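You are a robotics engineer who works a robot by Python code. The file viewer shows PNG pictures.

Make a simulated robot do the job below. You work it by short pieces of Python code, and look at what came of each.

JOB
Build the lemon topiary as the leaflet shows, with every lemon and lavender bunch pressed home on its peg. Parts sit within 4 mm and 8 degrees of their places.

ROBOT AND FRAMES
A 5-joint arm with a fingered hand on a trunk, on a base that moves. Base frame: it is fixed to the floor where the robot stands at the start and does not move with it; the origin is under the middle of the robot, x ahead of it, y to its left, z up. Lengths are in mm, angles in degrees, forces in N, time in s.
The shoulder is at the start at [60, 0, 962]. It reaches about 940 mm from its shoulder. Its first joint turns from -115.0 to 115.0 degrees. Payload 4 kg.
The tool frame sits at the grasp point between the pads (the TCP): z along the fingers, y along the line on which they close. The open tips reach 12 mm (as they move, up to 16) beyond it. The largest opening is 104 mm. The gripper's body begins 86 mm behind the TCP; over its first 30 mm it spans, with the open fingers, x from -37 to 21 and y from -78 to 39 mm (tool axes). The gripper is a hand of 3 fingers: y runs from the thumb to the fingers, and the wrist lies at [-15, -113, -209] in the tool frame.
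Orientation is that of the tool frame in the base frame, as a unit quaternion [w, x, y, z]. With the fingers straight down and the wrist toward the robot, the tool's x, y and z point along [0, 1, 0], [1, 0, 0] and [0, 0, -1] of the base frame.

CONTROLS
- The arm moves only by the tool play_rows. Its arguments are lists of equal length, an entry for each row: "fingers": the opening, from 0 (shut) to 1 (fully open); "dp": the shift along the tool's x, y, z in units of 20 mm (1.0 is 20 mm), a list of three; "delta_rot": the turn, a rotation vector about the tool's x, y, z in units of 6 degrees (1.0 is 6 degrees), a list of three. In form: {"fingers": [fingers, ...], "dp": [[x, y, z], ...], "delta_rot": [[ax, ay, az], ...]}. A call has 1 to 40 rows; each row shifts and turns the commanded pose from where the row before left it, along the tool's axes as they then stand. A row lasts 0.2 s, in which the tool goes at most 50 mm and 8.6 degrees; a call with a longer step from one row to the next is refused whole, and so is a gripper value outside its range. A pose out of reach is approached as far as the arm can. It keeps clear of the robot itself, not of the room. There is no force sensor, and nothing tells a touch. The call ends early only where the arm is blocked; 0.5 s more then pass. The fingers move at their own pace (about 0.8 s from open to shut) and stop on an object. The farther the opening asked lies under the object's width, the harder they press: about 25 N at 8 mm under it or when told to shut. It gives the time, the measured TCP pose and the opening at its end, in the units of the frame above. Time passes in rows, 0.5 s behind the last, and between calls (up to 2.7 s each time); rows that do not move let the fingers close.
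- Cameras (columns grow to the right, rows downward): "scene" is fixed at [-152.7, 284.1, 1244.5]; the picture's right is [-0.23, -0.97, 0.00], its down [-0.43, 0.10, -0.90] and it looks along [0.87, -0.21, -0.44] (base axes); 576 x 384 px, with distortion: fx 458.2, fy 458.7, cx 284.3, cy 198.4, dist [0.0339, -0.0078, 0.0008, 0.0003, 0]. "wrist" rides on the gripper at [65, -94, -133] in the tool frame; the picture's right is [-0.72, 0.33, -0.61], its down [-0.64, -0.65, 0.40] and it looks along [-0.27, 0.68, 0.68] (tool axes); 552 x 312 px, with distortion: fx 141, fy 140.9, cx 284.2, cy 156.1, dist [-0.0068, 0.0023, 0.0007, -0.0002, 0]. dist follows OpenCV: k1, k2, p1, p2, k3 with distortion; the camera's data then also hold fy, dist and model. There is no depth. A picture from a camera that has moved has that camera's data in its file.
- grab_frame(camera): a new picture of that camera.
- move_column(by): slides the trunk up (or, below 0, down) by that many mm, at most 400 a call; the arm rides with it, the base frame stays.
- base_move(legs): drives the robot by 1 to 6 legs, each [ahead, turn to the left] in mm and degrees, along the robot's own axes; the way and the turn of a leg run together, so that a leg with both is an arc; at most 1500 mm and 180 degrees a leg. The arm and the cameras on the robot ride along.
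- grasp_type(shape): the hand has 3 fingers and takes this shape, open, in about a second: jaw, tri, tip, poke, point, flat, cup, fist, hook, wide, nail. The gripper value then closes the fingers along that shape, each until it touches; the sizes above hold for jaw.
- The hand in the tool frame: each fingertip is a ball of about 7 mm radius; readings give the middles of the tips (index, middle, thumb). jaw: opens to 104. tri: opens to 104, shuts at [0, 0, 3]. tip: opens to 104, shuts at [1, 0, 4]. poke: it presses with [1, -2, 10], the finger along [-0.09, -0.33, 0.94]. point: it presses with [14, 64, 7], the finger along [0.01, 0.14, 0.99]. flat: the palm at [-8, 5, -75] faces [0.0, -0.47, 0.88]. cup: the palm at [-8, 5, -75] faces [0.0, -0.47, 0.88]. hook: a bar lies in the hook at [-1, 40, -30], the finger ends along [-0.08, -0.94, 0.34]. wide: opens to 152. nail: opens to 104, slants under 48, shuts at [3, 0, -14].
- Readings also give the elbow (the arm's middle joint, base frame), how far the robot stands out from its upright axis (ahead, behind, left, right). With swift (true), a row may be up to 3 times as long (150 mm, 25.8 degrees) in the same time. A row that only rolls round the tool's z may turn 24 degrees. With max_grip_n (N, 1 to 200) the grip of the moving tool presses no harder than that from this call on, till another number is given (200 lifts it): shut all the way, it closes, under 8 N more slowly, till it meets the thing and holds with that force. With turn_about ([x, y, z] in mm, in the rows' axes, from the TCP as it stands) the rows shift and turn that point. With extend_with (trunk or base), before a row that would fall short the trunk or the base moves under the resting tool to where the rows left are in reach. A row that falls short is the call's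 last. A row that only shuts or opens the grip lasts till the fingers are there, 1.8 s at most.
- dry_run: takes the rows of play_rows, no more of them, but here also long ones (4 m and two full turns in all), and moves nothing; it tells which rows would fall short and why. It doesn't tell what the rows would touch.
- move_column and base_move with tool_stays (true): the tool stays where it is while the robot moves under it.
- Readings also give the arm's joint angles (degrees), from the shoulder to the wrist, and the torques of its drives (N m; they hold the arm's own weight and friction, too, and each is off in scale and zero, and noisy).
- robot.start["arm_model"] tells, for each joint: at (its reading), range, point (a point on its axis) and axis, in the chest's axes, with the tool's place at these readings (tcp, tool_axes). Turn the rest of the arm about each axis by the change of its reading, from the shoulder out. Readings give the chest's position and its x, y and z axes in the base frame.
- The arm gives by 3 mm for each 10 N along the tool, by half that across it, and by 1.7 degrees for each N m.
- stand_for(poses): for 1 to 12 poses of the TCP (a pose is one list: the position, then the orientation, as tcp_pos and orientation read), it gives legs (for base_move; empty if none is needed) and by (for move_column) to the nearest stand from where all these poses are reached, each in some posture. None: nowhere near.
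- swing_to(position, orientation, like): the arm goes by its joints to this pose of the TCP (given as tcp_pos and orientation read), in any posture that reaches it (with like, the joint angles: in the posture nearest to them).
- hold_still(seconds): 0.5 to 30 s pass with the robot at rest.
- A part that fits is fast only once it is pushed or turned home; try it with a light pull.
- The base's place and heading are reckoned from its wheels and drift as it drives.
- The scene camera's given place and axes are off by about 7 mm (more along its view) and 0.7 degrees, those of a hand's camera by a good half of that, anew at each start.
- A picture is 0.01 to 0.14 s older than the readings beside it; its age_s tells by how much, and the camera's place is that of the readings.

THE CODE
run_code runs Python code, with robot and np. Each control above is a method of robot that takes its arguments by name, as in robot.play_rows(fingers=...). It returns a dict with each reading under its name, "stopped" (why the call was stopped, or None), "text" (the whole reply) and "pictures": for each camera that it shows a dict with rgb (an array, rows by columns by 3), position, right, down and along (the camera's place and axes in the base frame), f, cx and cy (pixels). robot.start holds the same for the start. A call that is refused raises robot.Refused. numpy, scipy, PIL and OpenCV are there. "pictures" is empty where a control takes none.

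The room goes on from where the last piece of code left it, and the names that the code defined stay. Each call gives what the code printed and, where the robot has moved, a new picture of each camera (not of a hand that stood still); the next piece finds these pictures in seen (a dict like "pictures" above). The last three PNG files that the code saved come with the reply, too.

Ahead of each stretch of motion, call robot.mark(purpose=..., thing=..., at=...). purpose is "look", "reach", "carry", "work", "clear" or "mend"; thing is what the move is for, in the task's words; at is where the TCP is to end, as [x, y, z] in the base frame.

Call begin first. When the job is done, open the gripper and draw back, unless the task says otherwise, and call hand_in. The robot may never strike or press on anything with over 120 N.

Request:
begin()

```text
The code runs in /workdir/runs/start0.
t: 0.0
tcp_pos: [589.7, -330.8, 1019.4]
orientation: [-0.003, 0.883, 0.47, 0.004]
grip_width: 103.9
shape: jaw
fingertips: [[5.6, 57.8, 2.7], [-11.0, 58.6, 4.6], [0.3, -59.0, 2.8]]
joint angles: [33.4, 20.7, 0.0, 81.3, 0.0, 40.9, 0.8]
joint torques: [-0.14, -10.57, 0.54, -9.28, 0.01, -0.88, 0.01]
elbow: [191.2, -84.0, 1263.5]
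trunk travel left (down, up): [-475.0, 515.0]
robot x, y, heading: [-5.0, 2.6, 0.0]
stands out: [652.0, 286.0, 326.0, 390.0]
chest position: [0.8, 0.6, 961.5]
chest axes: [[1.0, 0.0, 0.0], [0.0, 1.0, 0.0], [0.0, 0.0, 1.0]]
at 0 s; pictures: scene, wrist
```

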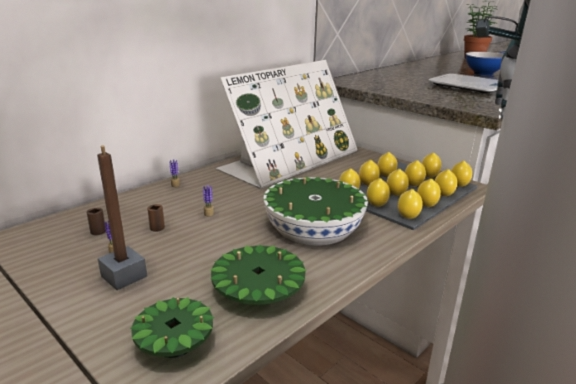

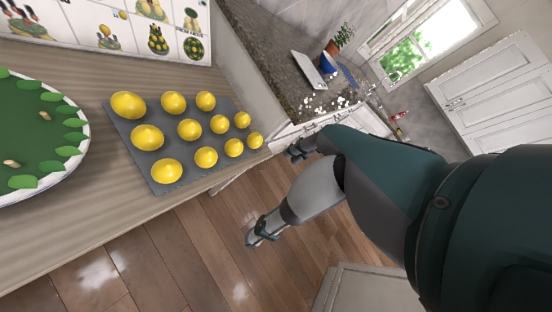

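```python
import numpy as np, cv2, json
from PIL import Image
s=robot.start
for k,v in s.items():
    if k not in('pictures',): print(k, v)
for c,p in s['pictures'].items():
    print(c,{k:v for k,v in p.items() if k!='rgb'})
im=s['pictures']['scene']['rgb']
Image.fromarray(im).resize((1728,1152),Image.LANCZOS).save('s0.png')
Image.fromarray(im[50:200,210:370]).resize((1280,1200),Image.BICUBIC).save('s1.png')
Image.fromarray(s['pictures']['wrist']['rgb']).resize((1656,936),Image.LANCZOS).save('s2.png')
```

```text
stopped None
text t: 0.0
tcp_pos: [589.7, -330.8, 1019.4]
orientation: [-0.003, 0.883, 0.47, 0.004]
grip_width: 103.9
shape: jaw
fingertips: [[5.6, 57.8, 2.7], [-11.0, 58.6, 4.6], [0.3, -59.0, 2.8]]
joint angles: [33.4, 20.7, 0.0, 81.3, 0.0, 40.9, 0.8]
joint torques: [-0.14, -10.57, 0.54, -9.28, 0.01, -0.88, 0.01]
elbow: [191.2, -84.0, 1263.5]
trunk travel left (down, up): [-475.0, 515.0]
robot x, y, heading: [-5.0, 2.6, 0.0]
stands out: [652.0, 286.0, 326.0, 390.0]
chest position: [0.8, 0.6, 961.5]
chest axes: [[1.0, 0.0, 0.0], [0.0, 1.0, 0.0], [0.0, 0.0, 1.0]]
t 0.0
tcp_pos [589.7, -330.8, 1019.4]
orientation [-0.003, 0.883, 0.47, 0.004]
grip_width 103.9
shape jaw
fingertips [[5.6, 57.8, 2.7], [-11.0, 58.6, 4.6], [0.3, -59.0, 2.8]]
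joint angles [33.4, 20.7, 0.0, 81.3, 0.0, 40.9, 0.8]
joint torques [-0.14, -10.57, 0.54, -9.28, 0.01, -0.88, 0.01]
elbow [191.2, -84.0, 1263.5]
trunk travel left (down, up) [-475.0, 515.0]
robot x, y, heading [-5.0, 2.6, 0.0]
stands out [652.0, 286.0, 326.0, 390.0]
chest position [0.8, 0.6, 961.5]
chest axes [[1.0, 0.0, 0.0], [0.0, 1.0, 0.0], [0.0, 0.0, 1.0]]
arm_model {'at': [33.42, 20.74, 0.0, 81.33, 0.0, 40.93, 0.77], 'range': [[-112.0, 112.0], [-18.0, 155.0], [0.0, 0.0], [2.0, 147.0], [0.0, 0.0], [-115.0, 115.0], [-172.0, 172.0]], 'point': [[60.0, 0.0, -99.9], [60.0, 0.0, 0.1], [90.1, -19.9, 95.3], [189.4, -85.4, 304.2], [288.6, -150.9, 317.0], [485.4, -280.8, 266.6], [520.6, -304.0, 210.7]], 'axis': [[0.0, 0.0, -1.0], [0.5508, 0.8346, 0.0], [0.0, 0.0, 0.0], [0.5508, 0.8346, 0.0], [0.0, 0.0, 0.0], [0.5508, 0.8346, 0.0], [0.5023, -0.3315, -0.7986]], 'slides': [False, False, False, False, False, False, False], 'tcp': [588.8, -330.4, 57.5], 'tool_axes': [[0.5598, 0.8286, 0.0081], [0.8286, -0.5598, 0.0], [0.0046, 0.0067, -1.0]]}
scene {'position': array([-152.7,  284.1, 1244.5]), 'right': array([-0.2345, -0.9721,  0.    ]), 'down': array([-0.4254,  0.1026, -0.8992]), 'along': array([ 0.8741, -0.2108, -0.4376]), 'f': 458.2, 'cx': 284.3, 'cy': 198.4, 'fy': 458.7, 'dist': array([ 0.0339, -0.0078,  0.0008,  0.0003,  0.    ]), 'model': 'radial', 'age_s': 0.119}
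wrist {'position': array([ 546.5, -224.3, 1151.7]), 'right': array([-0.1344, -0.7832,  0.6072]), 'down': array([-0.8975, -0.1634, -0.4095]), 'along': array([ 0.4199, -0.5999, -0.6809]), 'f': 141.0, 'cx': 284.2, 'cy': 156.1, 'fy': 140.9, 'dist': array([-0.0068,  0.0023,  0.0007, -0.0002,  0.    ]), 'model': 'radial', 'age_s': 0.112}
at 0 s; pictures: s0.png, s1.png, s2.png
```

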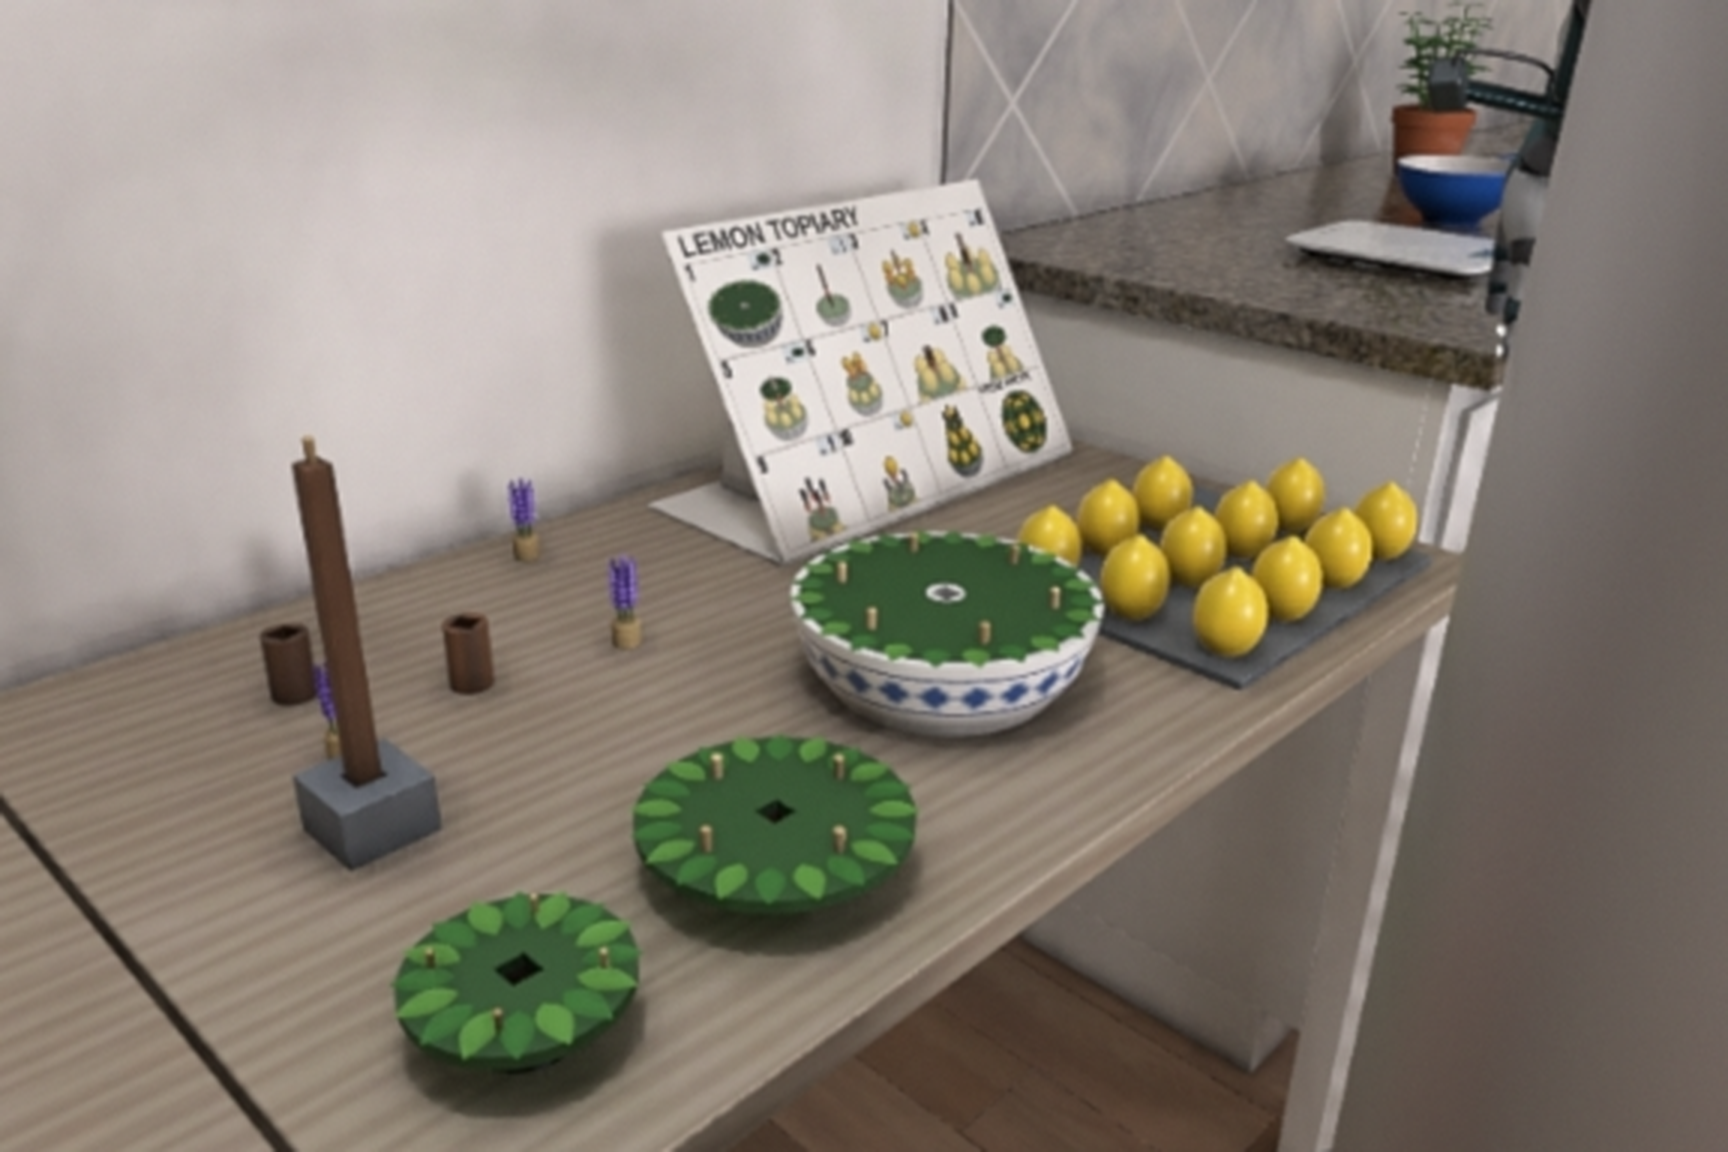

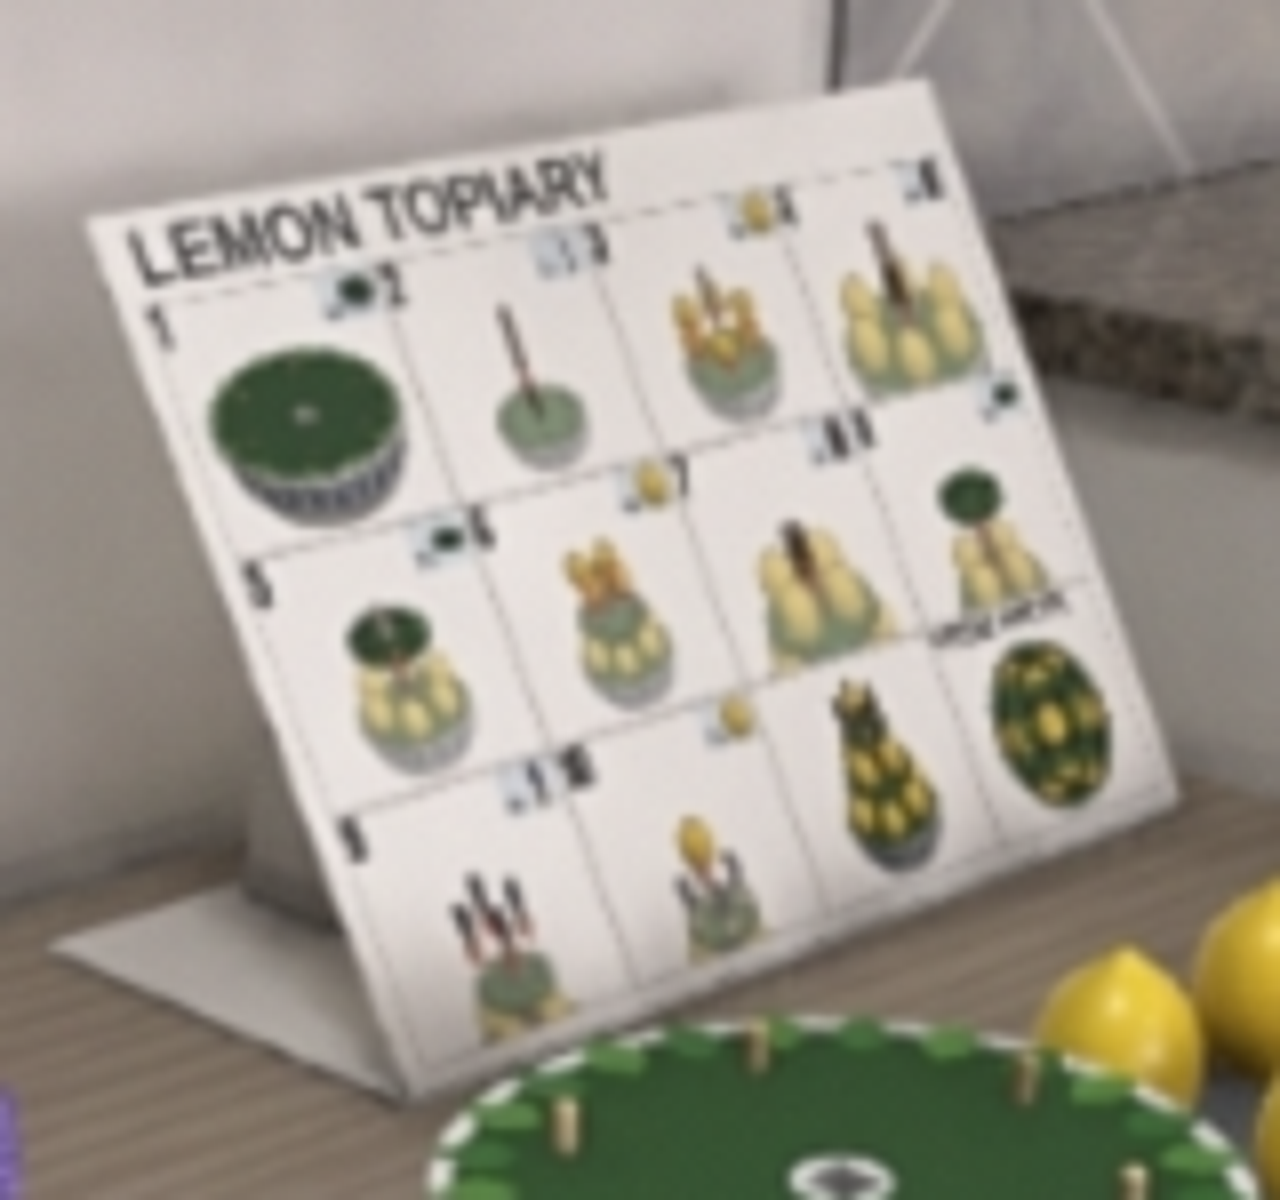

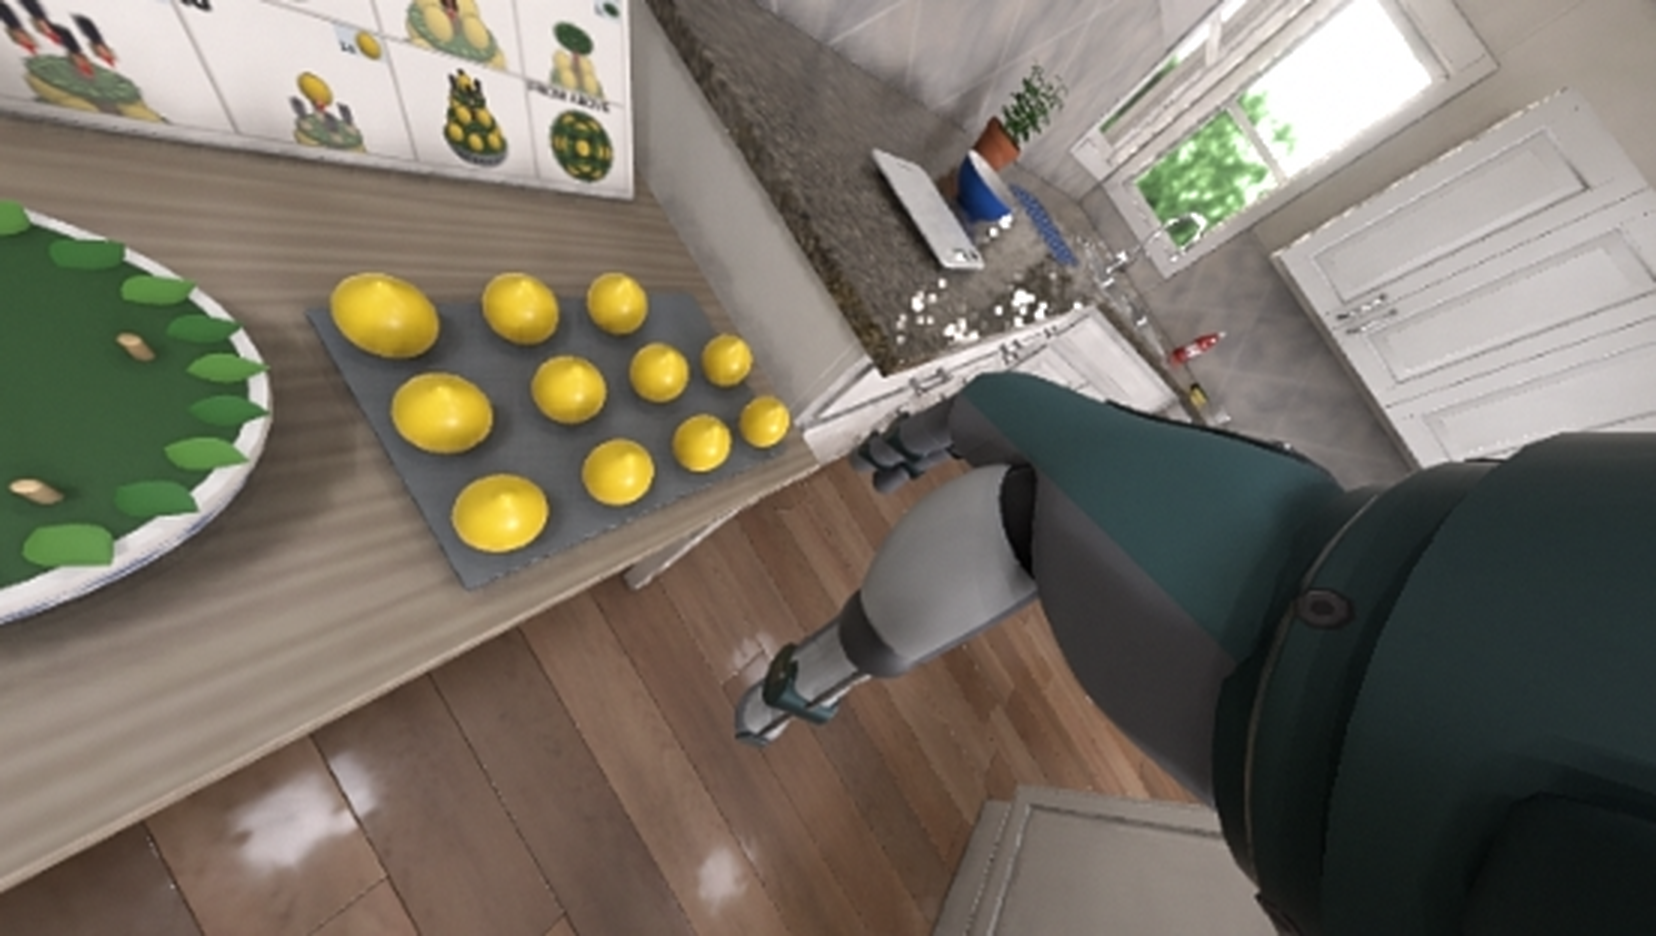

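```python
from scipy.spatial.transform import Rotation as Rot
from scipy.optimize import least_squares
import pickle, time
def camR(p):
    M=np.array([p['right'],p['down'],p['along']],float)
    U,_,Vt=np.linalg.svd(M); return U@Vt
def Kmat(p): return np.array([[p['f'],0,p['cx']],[0,p['fy'],p['cy']],[0,0,1.]])
def proj(p,X):
    X=np.atleast_2d(np.array(X,float)); c=(X-p['position'])@camR(p).T
    x=c[:,0]/c[:,2]; y=c[:,1]/c[:,2]; k1,k2,p1,p2,k3=p['dist']; r2=x*x+y*y
    d=1+k1*r2+k2*r2**2+k3*r2**3
    xd=x*d+2*p1*x*y+p2*(r2+2*x*x); yd=y*d+p1*(r2+2*y*y)+2*p2*x*y
    return np.c_[xd*p['f']+p['cx'],yd*p['fy']+p['cy']]
def ray(p,uv):
    uv=np.atleast_2d(np.array(uv,float))
    n=cv2.undistortPointsIter(uv.reshape(-1,1,2),Kmat(p),np.array(p['dist'],float),None,None,(3,50,1e-9)).reshape(-1,2)
    d=np.c_[n,np.ones(len(n))]@camR(p); return d/np.linalg.norm(d,axis=1)[:,None]
def onz(p,uv,z):
    d=ray(p,uv); t=(z-p['position'][2])/d[:,2]; return p['position']+d*t[:,None]
def tri(obs):
    A=np.zeros((3,3)); b=np.zeros(3)
    for p,uv in obs:
        d=ray(p,uv)[0]; M=np.eye(3)-np.outer(d,d); A+=M; b+=M@p['position']
    X=np.linalg.solve(A,b)
    return X,[np.round(proj(p,X)[0]-uv,1) for p,uv in obs]
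def crop(im,x0,y0,x1,y1,k,name=None,grid=10,pts=None,gam=1.0):
    if isinstance(im,dict): im=im['rgb']
    x0,y0,x1,y1=[int(v) for v in (x0,y0,x1,y1)]
    M=np.array([[k,0,-k*x0+(k-1)/2],[0,k,-k*y0+(k-1)/2]],float)
    if gam!=1: im=(255*(im/255.)**gam).astype(np.uint8)
    o=cv2.warpAffine(np.ascontiguousarray(im),M,((x1-x0)*k,(y1-y0)*k),flags=cv2.INTER_CUBIC)
    if grid:
        for x in range((x0//grid+1)*grid,x1,grid):
            X=int((x-x0)*k+(k-1)/2); cv2.line(o,(X,0),(X,8),(255,0,0),1); cv2.putText(o,str(x),(X-12,20),0,0.4,(255,0,0),1)
        for y in range((y0//grid+1)*grid,y1,grid):
            Y=int((y-y0)*k+(k-1)/2); cv2.line(o,(0,Y),(8,Y),(255,0,0),1); cv2.putText(o,str(y),(10,Y+4),0,0.4,(255,0,0),1)
    if pts is not None:
        for u,v in np.atleast_2d(pts):
            if np.isfinite(u) and abs(u)<5000 and abs(v)<5000:
                cv2.circle(o,(int(round((u-x0)*k+(k-1)/2)),int(round((v-y0)*k+(k-1)/2))),1,(255,0,255),-1)
    if name: Image.fromarray(o).save(name)
    return o
S0=robot.start['pictures']['scene']; W0=robot.start['pictures']['wrist']
fr=[robot.grab_frame(camera='scene') for i in range(3)]
print(fr[0].keys())
ims=[f['pictures']['scene']['rgb'].astype(float) for f in fr]
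print(np.abs(ims[0]-ims[1]).mean(), np.abs(ims[0]-S0['rgb']).mean(), fr[-1]['t'])
crop(S0,70,135,230,295,8,'a.png')
crop(S0,120,235,320,370,8,'b.png')
crop(S0,255,140,485,250,7,'c.png')
```

```text
dict_keys(['stopped', 'text', 'taken', 'pictures'])
Traceback (most recent call last):
  File "code2", line 48, in <module>
    print(np.abs(ims[0]-ims[1]).mean(), np.abs(ims[0]-S0['rgb']).mean(), fr[-1]['t'])
                                                                         ~~~~~~^^^^^
KeyError: 't'
at 0 s; pictures: none, as the robot has not moved
```

```python
print(np.abs(ims[0]-ims[1]).mean(), np.abs(ims[0]-S0['rgb']).mean(), fr[-1]['text'], fr[-1]['taken'])
def grab(cam,n=4):
    ps=[robot.grab_frame(camera=cam)['pictures'][cam] for i in range(n)]
    p=dict(ps[-1]); p['rgb']=np.clip(np.mean([q['rgb'].astype(float) for q in ps],0)+.5,0,255).astype(np.uint8); return p
S0=grab('scene',6); W0=grab('wrist',6)
crop(S0,70,135,230,295,8,'a.png')
crop(S0,120,235,320,370,8,'b.png')
crop(S0,255,140,485,250,7,'c.png')
```

```text
0.7994249131944444 0.8017879533179012 taken
at 0 s; pictures: a.png, b.png, c.png
```

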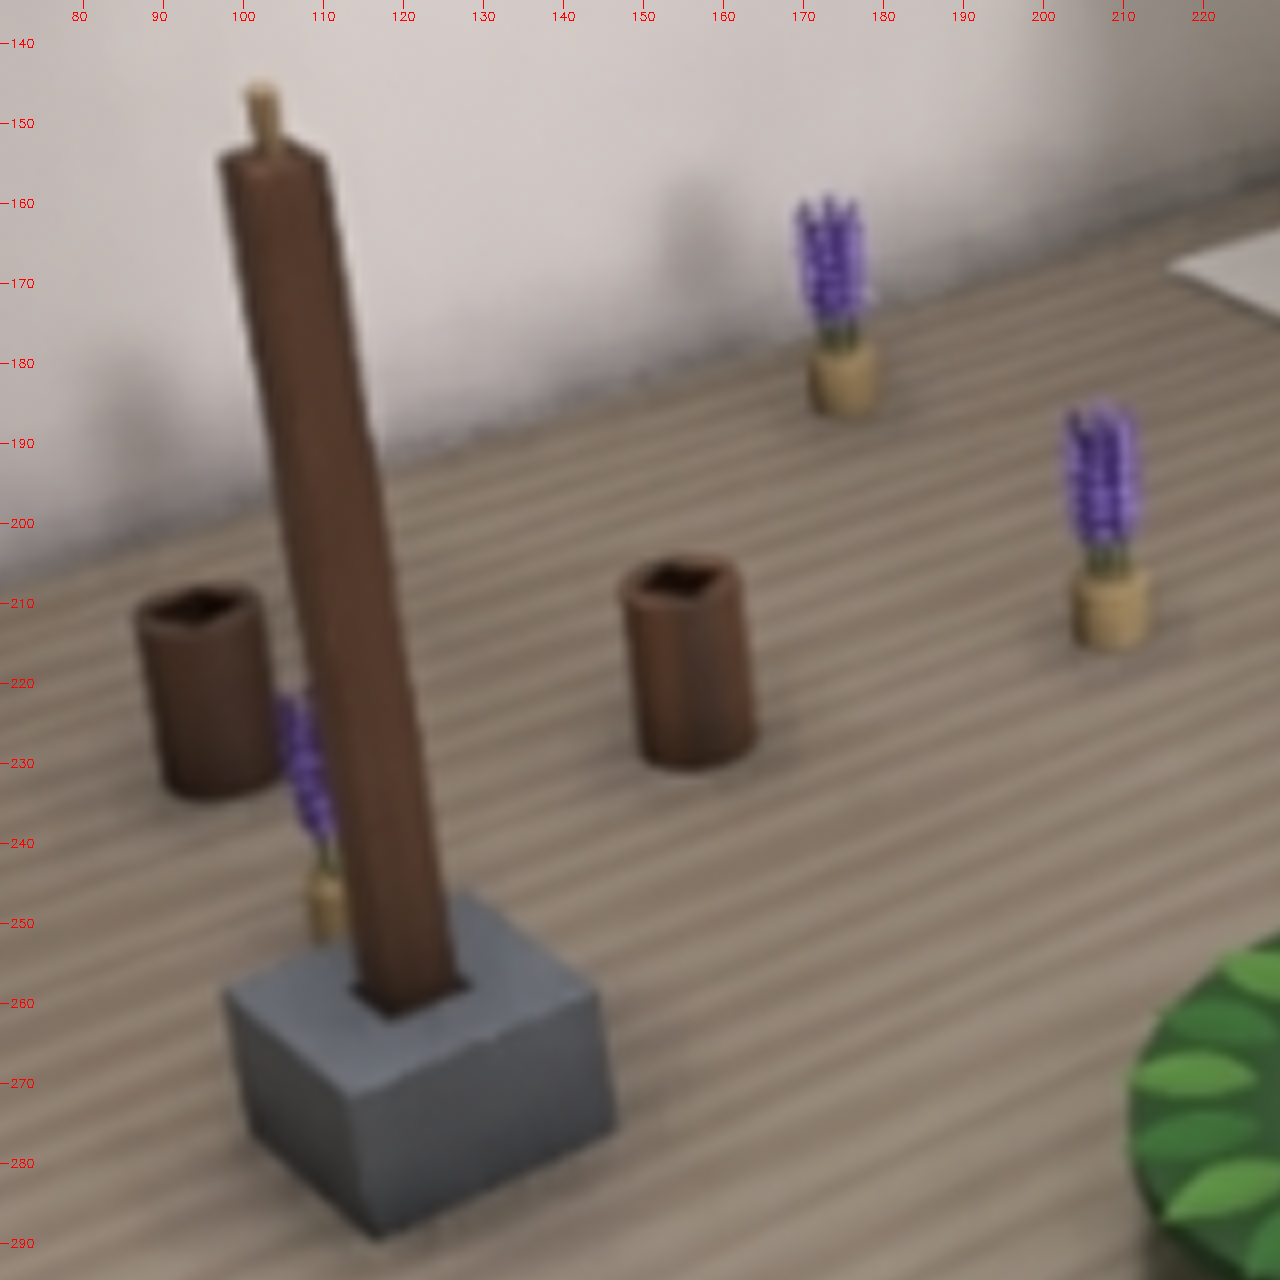

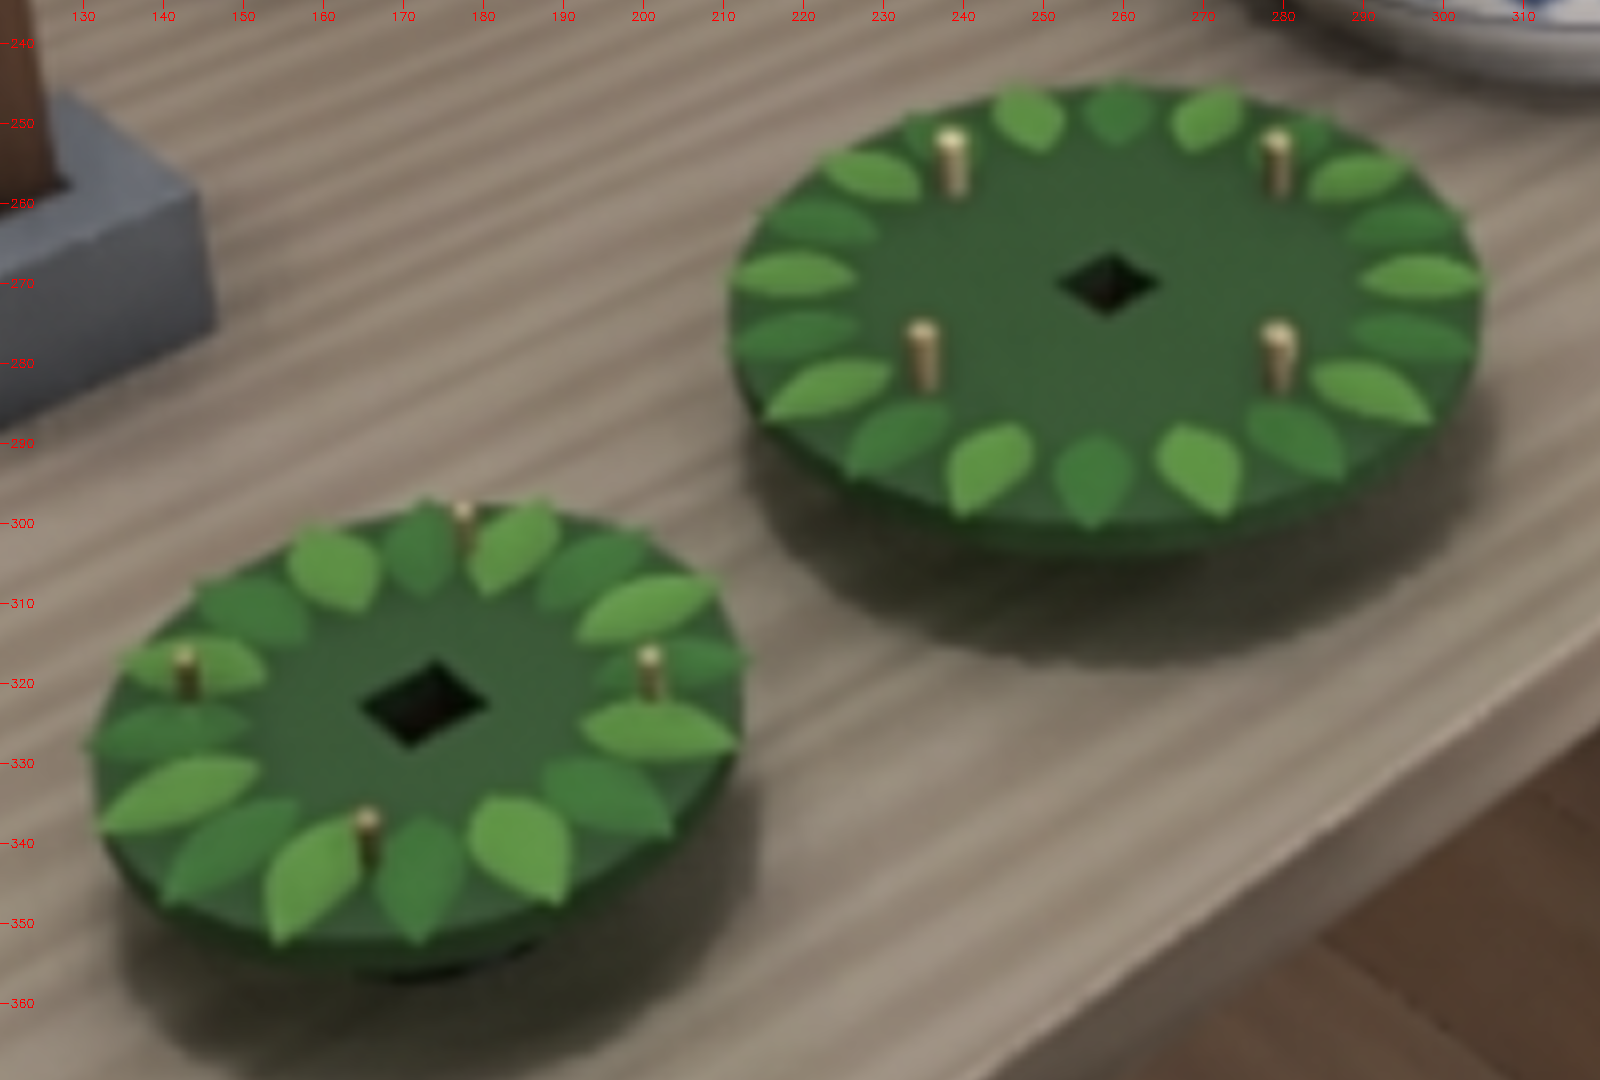

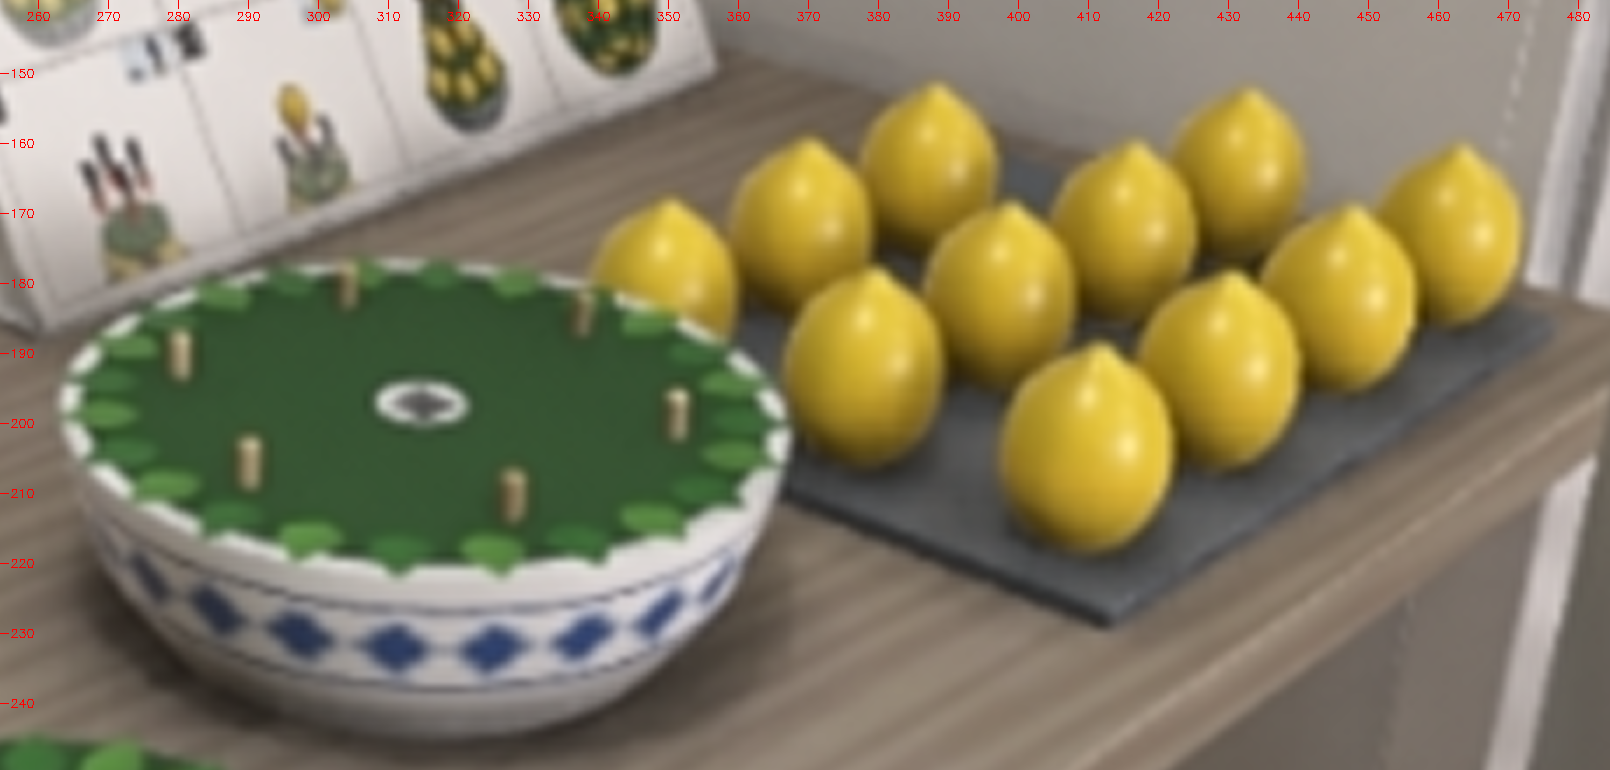

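```python
crop(W0,95,80,275,205,9,'a.png')
crop(W0,0,55,100,215,8,'b.png')
crop(W0,0,0,220,75,8,'c.png')
```

```text
at 0 s; pictures: a.png, b.png, c.png
```

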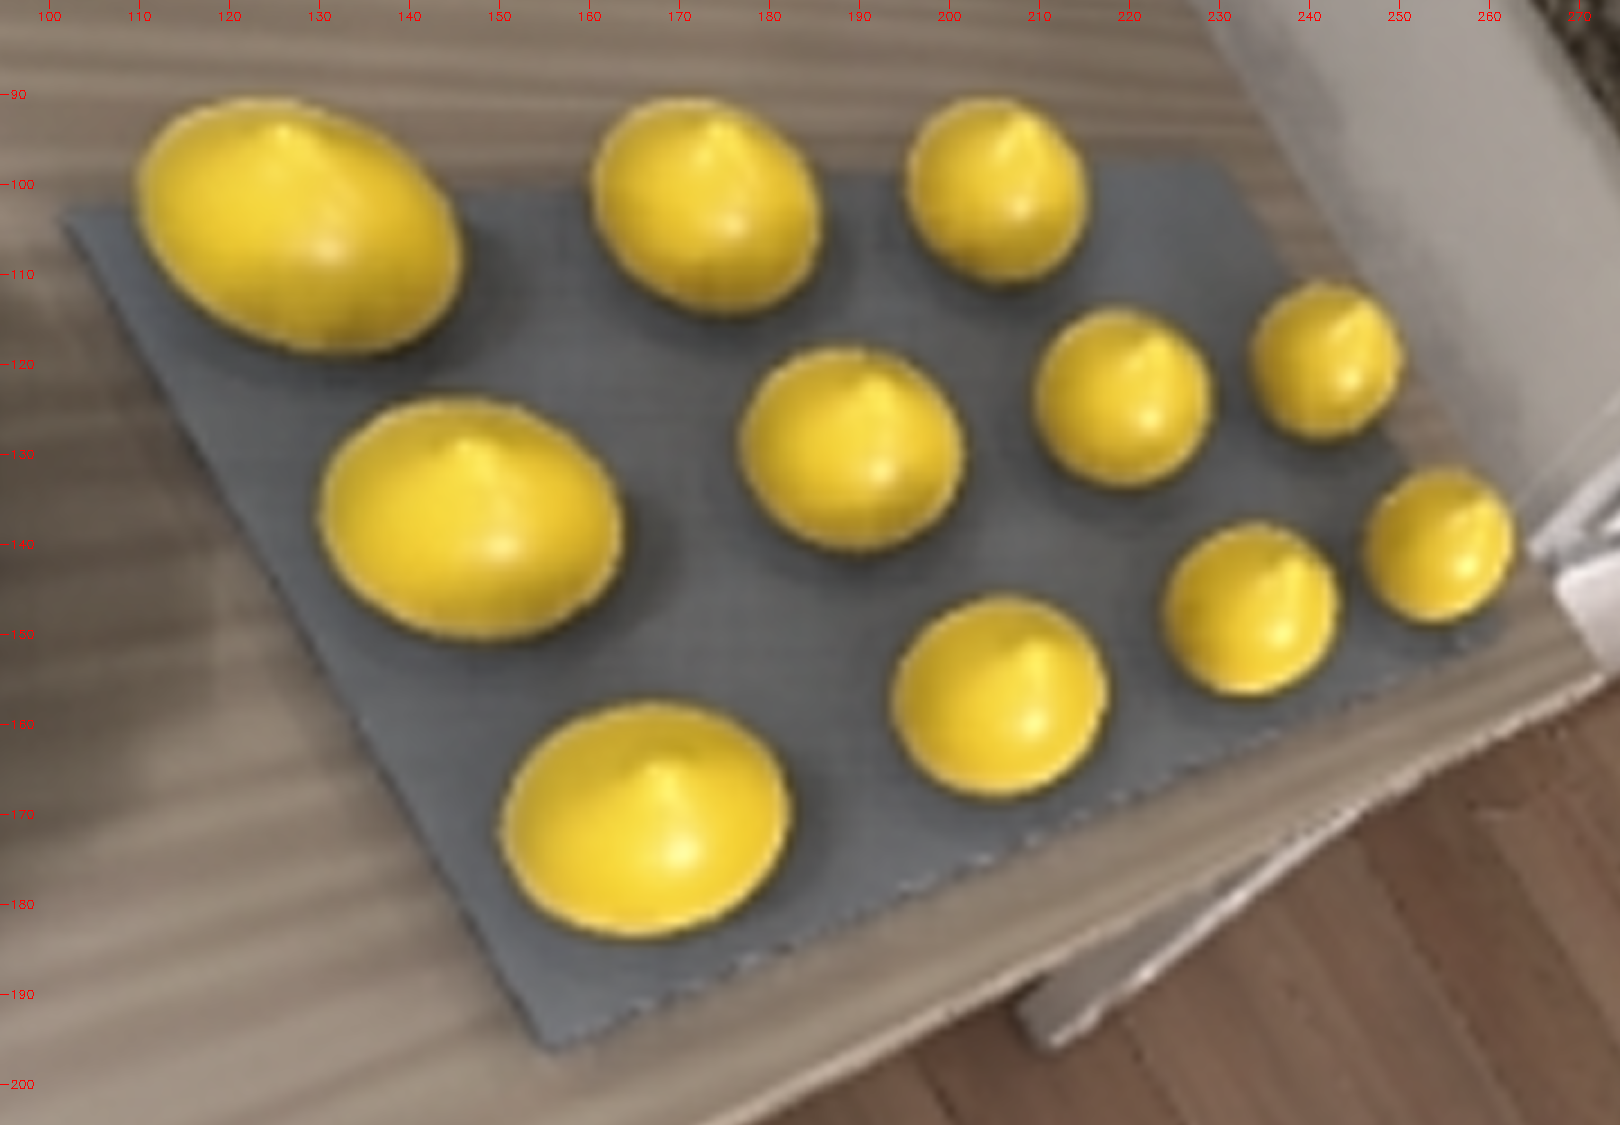

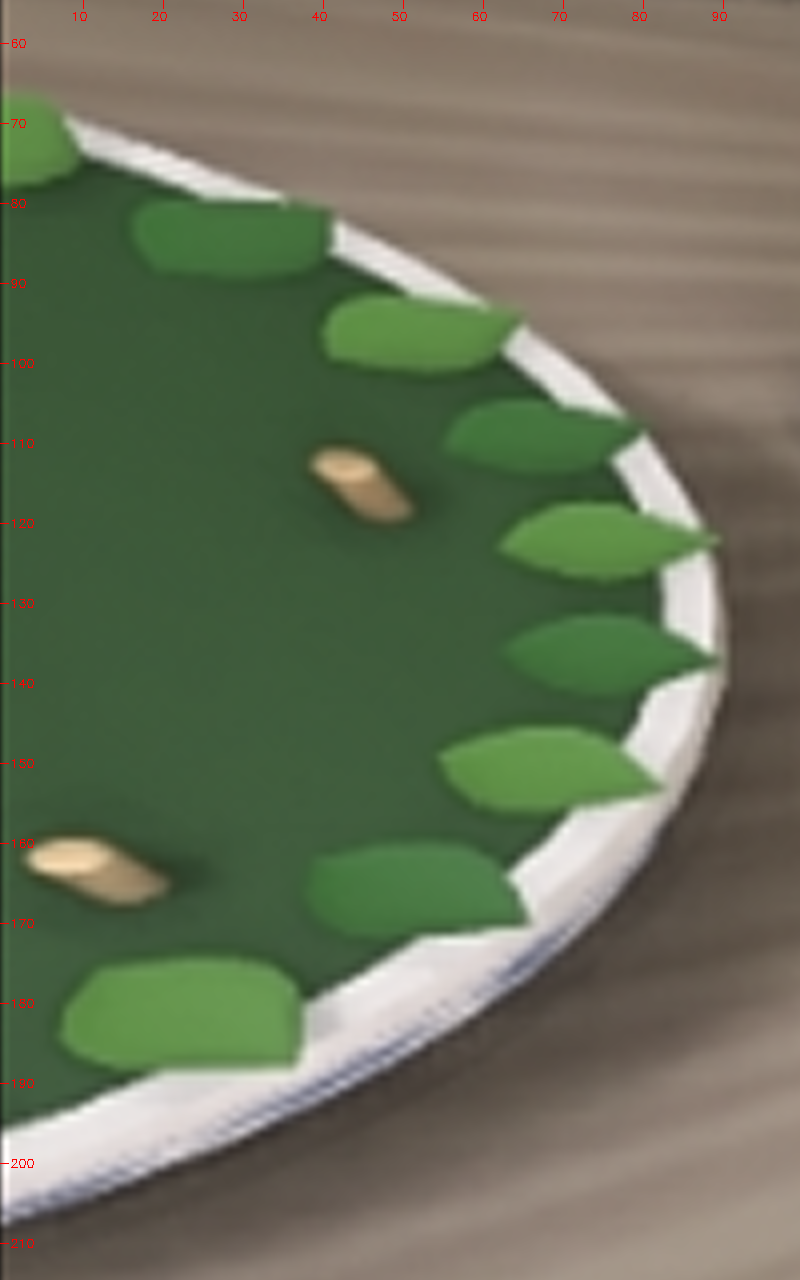

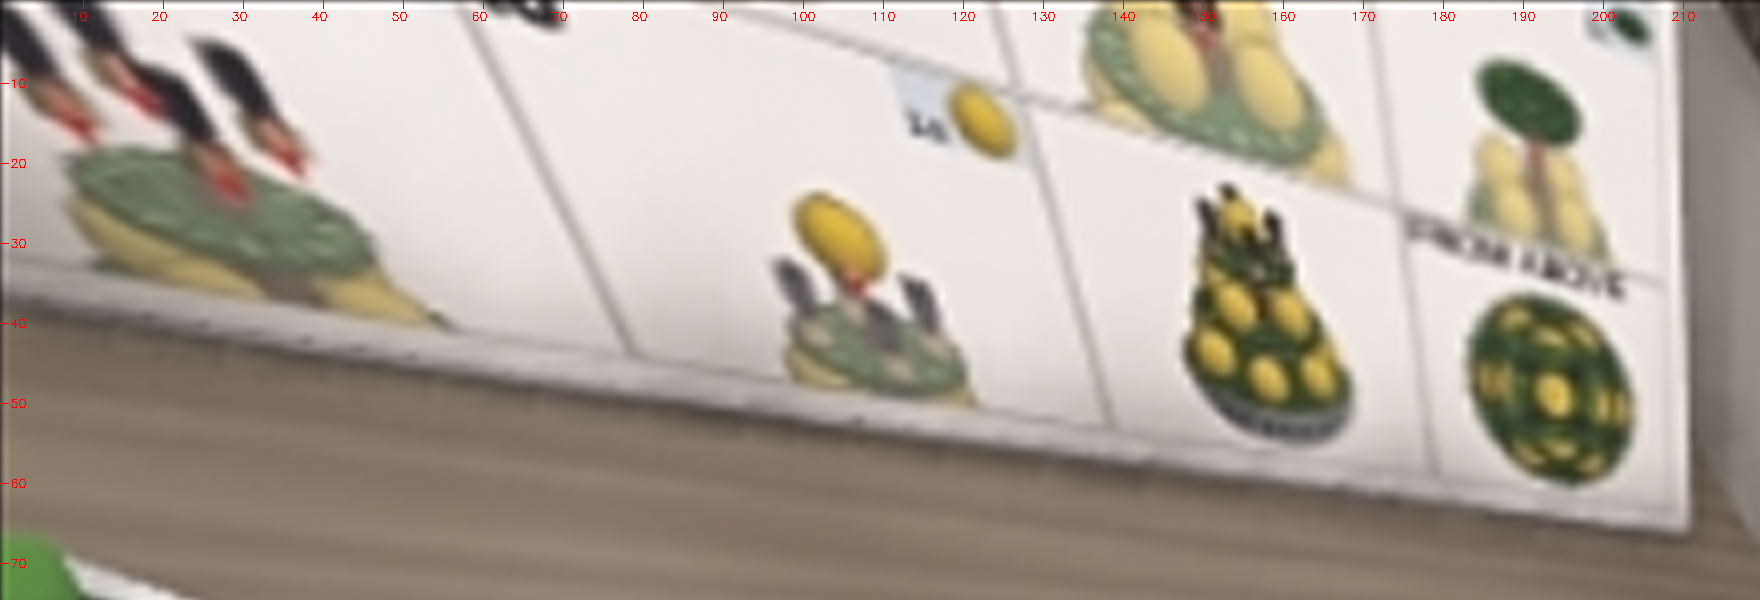

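```python
ls=[(350.3,168.5),(370.2,159.7),(388.4,151.8),(379.5,178.5),(398.9,169),(416.6,160.2),(433,152.6),(411.6,189),(430.6,179),(447.8,169.4),(463.3,160.7)]
lw=[(126.3,93.8),(174.6,93.5),(208.2,92.5),(146.8,129.5),(192,122.2),(223,117.3),(246,114.3),(168,165),(210,151.6),(238.3,142.6),(258.8,135.5)]
for a,b in zip(ls,lw):
    X,e=tri([(S0,a),(W0,b)]); print(X.round(1),e)
print('slate',tri([(S0,(412.7,228.3)),(W0,(155.5,196.5))]))
print('slate2',tri([(S0,(476,186)),(W0,(262,150.5))]))
print('leaflet',tri([(S0,(357,149.5)),(W0,(210.7,66))]))
print('peg',tri([(S0,(338,181.8)),(W0,(42.7,112.8))]))
print('peg',tri([(S0,(351.3,196.2)),(W0,(8.3,161.8))]))
print('pegb',tri([(S0,(337.8,186.8)),(W0,(47.5,117.8))]))
print('pegb',tri([(S0,(351.3,202)),(W0,(15.8,165.3))]))
```

```text
[ 826.1 -121.2  814.9] [array([0.8, 0.8]), array([-1.1, -1.4])]
[ 870.8 -193.   814.6] [array([0.9, 0.8]), array([-0.8, -1.3])]
[ 917.9 -265.1  813.8] [array([0.6, 0.5]), array([-0.4, -0.8])]
[ 752.5 -166.2  814.6] [array([1.1, 0.8]), array([-1.3, -1.4])]
[ 799.3 -238.5  813.4] [array([1.1, 0.6]), array([-0.8, -1.1])]
[ 844.  -309.7  813.5] [array([0.9, 0.4]), array([-0.6, -0.8])]
[ 887.4 -381.3  812.6] [array([1. , 0.3]), array([-0.5, -0.7])]
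[ 680.9 -211.3  815.4] [array([1.5, 0.6]), array([-1.5, -1.3])]
[ 727.  -284.2  813. ] [array([1.4, 0.4]), array([-1.1, -1. ])]
[ 769.9 -354.5  813.7] [array([1.3, 0.3]), array([-0.8, -0.8])]
[ 813.7 -423.8  813.9] [array([0.8, 0.1]), array([-0.5, -0.4])]
slate (array([ 635.07178005, -200.05600814,  742.2154285 ]), [array([1.7, 0.6]), array([-1.6, -1.1])])
slate2 (array([ 806.41647872, -473.97161377,  740.82057227]), [array([2., 0.]), array([-1.1, -0.7])])
leaflet (array([1147.44610138, -271.11044827,  739.26441518]), [array([0.4, 0.4]), array([-0.2, -0.5])])
peg (array([740.55864207, -58.42338175, 822.44269263]), [array([0.9, 0.8]), array([-2.2, -1.9])])
peg (array([662.45065563, -60.88428089, 822.46260031]), [array([1.2, 0.9]), array([-3.6, -2. ])])
pegb (array([740.52306598, -58.56712707, 810.11879876]), [array([0.9, 0.8]), array([-2.1, -1.7])])
pegb (array([662.40340028, -61.20390552, 809.27222722]), [array([0.9, 0.7]), array([-2.6, -1.5])])
at 0 s; pictures: none, as the robot has not moved
```

```python
np.set_printoptions(suppress=True,precision=1,linewidth=160)
def hz(p,uv,xy):
    d=ray(p,uv)[0]; t=((np.array(xy)-p['position'][:2])@d[:2])/(d[:2]@d[:2]); return p['position']+t*d
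ZT=738
print('block bottom',onz(S0,[(101,276),(117,289.5),(146.7,275.8)],ZT))
b=onz(S0,[(117,289.5)],ZT)[0]; zt=hz(S0,(113.7,271.3),b[:2]); print(zt)
bt=onz(S0,[(97.5,258.3),(113.7,271.3),(144.3,258.3),(127.5,245.7)],zt[2]); print(bt,bt.mean(0),np.diff(bt,axis=0))
c=bt.mean(0)
print('hole',onz(S0,[(113.2,258),(118.3,262),(128.6,257.8)],zt[2]))
print('trunk top',hz(S0,(103.3,153.8),c[:2]),'peg top',hz(S0,(102.2,145.8),c[:2]))
zz=hz(S0,(103.3,153.8),c[:2])[2]
print(onz(S0,[(97,154.3),(101.5,156.8),(110.3,154.3),(105.5,151.5)],zz))
print('sleeves',onz(S0,[(156.7,227.3),(97.5,230.8)],ZT))
for bpx,tpx in(((156.7,227.3),(154.6,207.2)),((97.5,230.8),(94.4,210.6))):
    b=onz(S0,[bpx],ZT)[0]; print(hz(S0,tpx,b[:2]))
print('lav',onz(S0,[(208.6,213.6),(175.3,184.8),(113,251)],ZT))
b=onz(S0,[(208.6,213.6)],ZT)[0]; print(hz(S0,(208.3,206.8),b[:2]),hz(S0,(207.3,185),b[:2]))
print('bowl pegs',onz(S0,[(280.4,188),(304.3,178),(338,181.8),(351.3,196.2),(327.8,207.7),(290.2,202.9)],822.5))
print('bowl hole',onz(S0,[(314.8,197.1),(309.5,197),(314.8,199.8),(320,197.3),(315,194.5)],810))
print('bowl rim',onz(S0,[(263,197),(367.6,201)],810))
for z in (765,775,785):
  print(z,'big',onz(S0,[(258.1,270.1),(251.5,270),(257.8,274.4),(264.8,270),(258.5,266),(210.5,272),(305.5,272)],z))
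  print(z,'small',onz(S0,[(172.6,322.6),(164.3,322.8),(170.8,328.3),(180.8,322.5),(174,317),(130.5,328),(213,317)],z))
print('table edge',onz(S0,[(240,372),(380,266),(485,190),(0,229),(200,166)],ZT))
print('leaflet',onz(S0,[(261,187),(357,149.5),(216,168)],ZT))
```

```text
block bottom [[618.1 450.2 738. ]
 [568.1 417.9 738. ]
 [598.3 367.8 738. ]]
[568.2 417.5 777. ]
[[618.3 449.9 777. ]
 [568.2 417.5 777. ]
 [597.8 367.1 777. ]
 [650.6 399.7 777. ]] [608.7 408.6 777. ] [[-50.1 -32.3   0. ]
 [ 29.6 -50.4   0. ]
 [ 52.8  32.6   0. ]]
hole [[612.5 422.3 777. ]
 [596.6 412.2 777. ]
 [606.4 395.  777. ]]
trunk top [609.1 406.1 979.5] peg top [609.2 405.6 993.2]
[[609.  415.8 979.5]
 [595.2 407.4 979.5]
 [604.  394.8 979.5]
 [619.8 403.8 979.5]]
sleeves [[782.8 351.4 738. ]
 [797.7 476.9 738. ]]
[783.  350.  788.1]
[798.  475.  787.5]
lav [[ 821.3  233.2  738. ]
 [1008.8  305.1  738. ]
 [ 703.4  436.6  738. ]]
[821.3 232.6 756. ] [821.2 230.9 811.8]
bowl pegs [[743.2  76.9 822.5]
 [784.3  10.5 822.5]
 [745.4 -58.  822.5]
 [667.3 -60.1 822.5]
 [628.    5.4 822.5]
 [666.8  73.9 822.5]]
bowl hole [[705.9   8.6 810. ]
 [709.1  19.7 810. ]
 [693.1  12.5 810. ]
 [702.3  -2.1 810. ]
 [718.4   4.3 810. ]]
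bowl rim [[732.9 118.3 810. ]
 [661.1 -95.5 810. ]]
765 big [[528.5 168.5 765. ]
 [531.6 180.1 765. ]
 [515.6 171.5 765. ]
 [526.  156.7 765. ]
 [541.1 165.4 765. ]
 [542.9 252.7 765. ]
 [502.7  86.8 765. ]]
765 small [[423.1 321.3 765. ]
 [425.7 333.6 765. ]
 [410.9 324.2 765. ]
 [420.3 309.1 765. ]
 [435.6 318.9 765. ]
 [426.2 383.  765. ]
 [421.1 260.  765. ]]
775 big [[514.3 171.  775. ]
 [517.4 182.3 775. ]
 [501.7 173.8 775. ]
 [511.8 159.4 775. ]
 [526.6 167.9 775. ]
 [528.4 253.3 775. ]
 [489.1  90.9 775. ]]
775 small [[411.1 320.5 775. ]
 [413.6 332.6 775. ]
 [399.2 323.3 775. ]
 [408.4 308.6 775. ]
 [423.4 318.2 775. ]
 [414.2 380.9 775. ]
 [409.1 260.5 775. ]]
785 big [[500.1 173.4 785. ]
 [503.1 184.4 785. ]
 [487.7 176.2 785. ]
 [497.7 162.  785. ]
 [512.2 170.4 785. ]
 [513.9 254.  785. ]
 [475.4  95.1 785. ]]
785 small [[399.1 319.8 785. ]
 [401.6 331.6 785. ]
 [387.4 322.5 785. ]
 [396.4 308.1 785. ]
 [411.1 317.5 785. ]
 [402.1 378.8 785. ]
 [397.2 261.  785. ]]
table edge [[ 328.1  232.7  738. ]
 [ 525.4  -70.   738. ]
 [ 785.3 -480.6  738. ]
 [ 857.   684.2  738. ]
 [1129.7  230.8  738. ]]
leaflet [[ 940.9   84.1  738. ]
 [1154.6 -272.8  738. ]
 [1103.   186.5  738. ]]
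at 0 s; pictures: none, as the robot has not moved
```

```python
am=robot.start['arm_model']
TA=np.array(am['tool_axes']); 
def q2R(q): return Rot.from_quat([q[1],q[2],q[3],q[0]]).as_matrix()
def R2q(R):
    x,y,z,w=Rot.from_matrix(R).as_quat(); return [float(w),float(x),float(y),float(z)]
print(np.round(q2R(robot.start['orientation']),4).tolist())
R0=Rot.from_matrix(TA.T).as_matrix()
Wt=R0.T@(np.array(am['point'][5])-am['tcp']); At=R0.T@np.array(am['axis'][6]); print(Wt.round(2).tolist(),At.round(4).tolist())
def fk(q):
    T=np.eye(4)
    for i in range(7):
        a=np.array(am['axis'][i]); 
        if np.linalg.norm(a)<.5: continue
        a=a/np.linalg.norm(a); p=np.array(am['point'][i]); R=Rot.from_rotvec(a*np.radians(q[i]-am['at'][i])).as_matrix()
        M=np.eye(4); M[:3,:3]=R; M[:3,3]=p-R@p; T=T@M
    return T[:3,:3]@np.array(am['tcp'])+T[:3,3], T[:3,:3]@R0
RD=np.array([[0,1,0],[1,0,0],[0,0,-1.]])
def Rz(a): return Rot.from_euler('z',a,degrees=True).as_matrix()
def Ry(a): return Rot.from_euler('y',a,degrees=True).as_matrix()
def Rx(a): return Rot.from_euler('x',a,degrees=True).as_matrix()
ST=dict(robot.start)
def shoulder(st=None):
    st=st or ST; ax=np.array(st['chest axes']); h=np.radians(st['robot x, y, heading'][2])
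    return np.array(st['chest position'])+60*np.array([np.cos(h),np.sin(h),0])
def wrap(a): return (a+180)%360-180
def feas(P,B,sh=None,flip=False):
    """turn B about the vertical so that the 5-joint arm can take it at P"""
    sh=shoulder() if sh is None else sh
    a=B@At; a0=np.degrees(np.arctan2(a[1],a[0])); psi=np.degrees(np.arctan2(P[1]-sh[1],P[0]-sh[0]))-a0+180*flip
    for i in range(30):
        w=P+Rz(psi)@B@Wt-sh; psi=np.degrees(np.arctan2(w[1],w[0]))-a0+180*flip
    return Rz(psi)@B
def Bof(al=0,ga=0): return RD@Rx(ga)@Ry(al)
def ori(P,al=0,ga=0,sh=None,flip=False): return feas(np.array(P,float),Bof(al,ga),sh,flip)
def yaw(R): return np.degrees(np.arctan2(R[1,1],R[0,1]))
def rows_from(P0,R0_,poses,fing):
    dp=[];dr=[];P,R=P0,R0_
    for Pn,Rn in poses:
        dp.append((R.T@(Pn-P)/20).tolist()); dr.append((Rot.from_matrix(R.T@Rn).as_rotvec(degrees=True)/6).tolist()); P,R=Pn,Rn
    if np.isscalar(fing): fing=[float(fing)]*len(dp)
    return dict(fingers=[float(f) for f in fing],dp=dp,delta_rot=dr)
Pc=np.array(ST['tcp_pos']); Rc=q2R(ST['orientation'])
print(yaw(Rc),yaw(feas(Pc,Rc)),yaw(ori(Pc)))
poses=[(np.array(p,float),ori(p)) for p in [(640,0,1050),(640,220,1060),(606,406,1050),(606,406,960)]]
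print([yaw(r) for p,r in poses])
r=robot.dry_run(**rows_from(Pc,Rc,poses,1)); print(r['text'])
for P in [(1009,305,750),(798,476,765)]:
    r=robot.stand_for(poses=[list(P)+R2q(ori(P))]); print(r['text'])
```

```text
[[0.5584, 0.8295, 0.0042], [0.8295, -0.5585, 0.0091], [0.0099, -0.0015, -1.0]]
[-15.09, -113.44, -209.23] [0.0, 0.6018, 0.7986]
-33.948932907978 -34.2636713379915 -33.45790461707177
[np.float64(-1.5541628245398686), np.float64(19.34857460491148), np.float64(35.359082260422), np.float64(35.359082260422)]
every row is in reach
fingertips at the last pose, as now bent (base frame): [[650.0, 445.0, 955.0], [661.0, 431.0, 954.0], [558.0, 372.0, 956.0]]
legs: None
by: None
legs: None
by: None
at 0 s; pictures: scene, wrist
```

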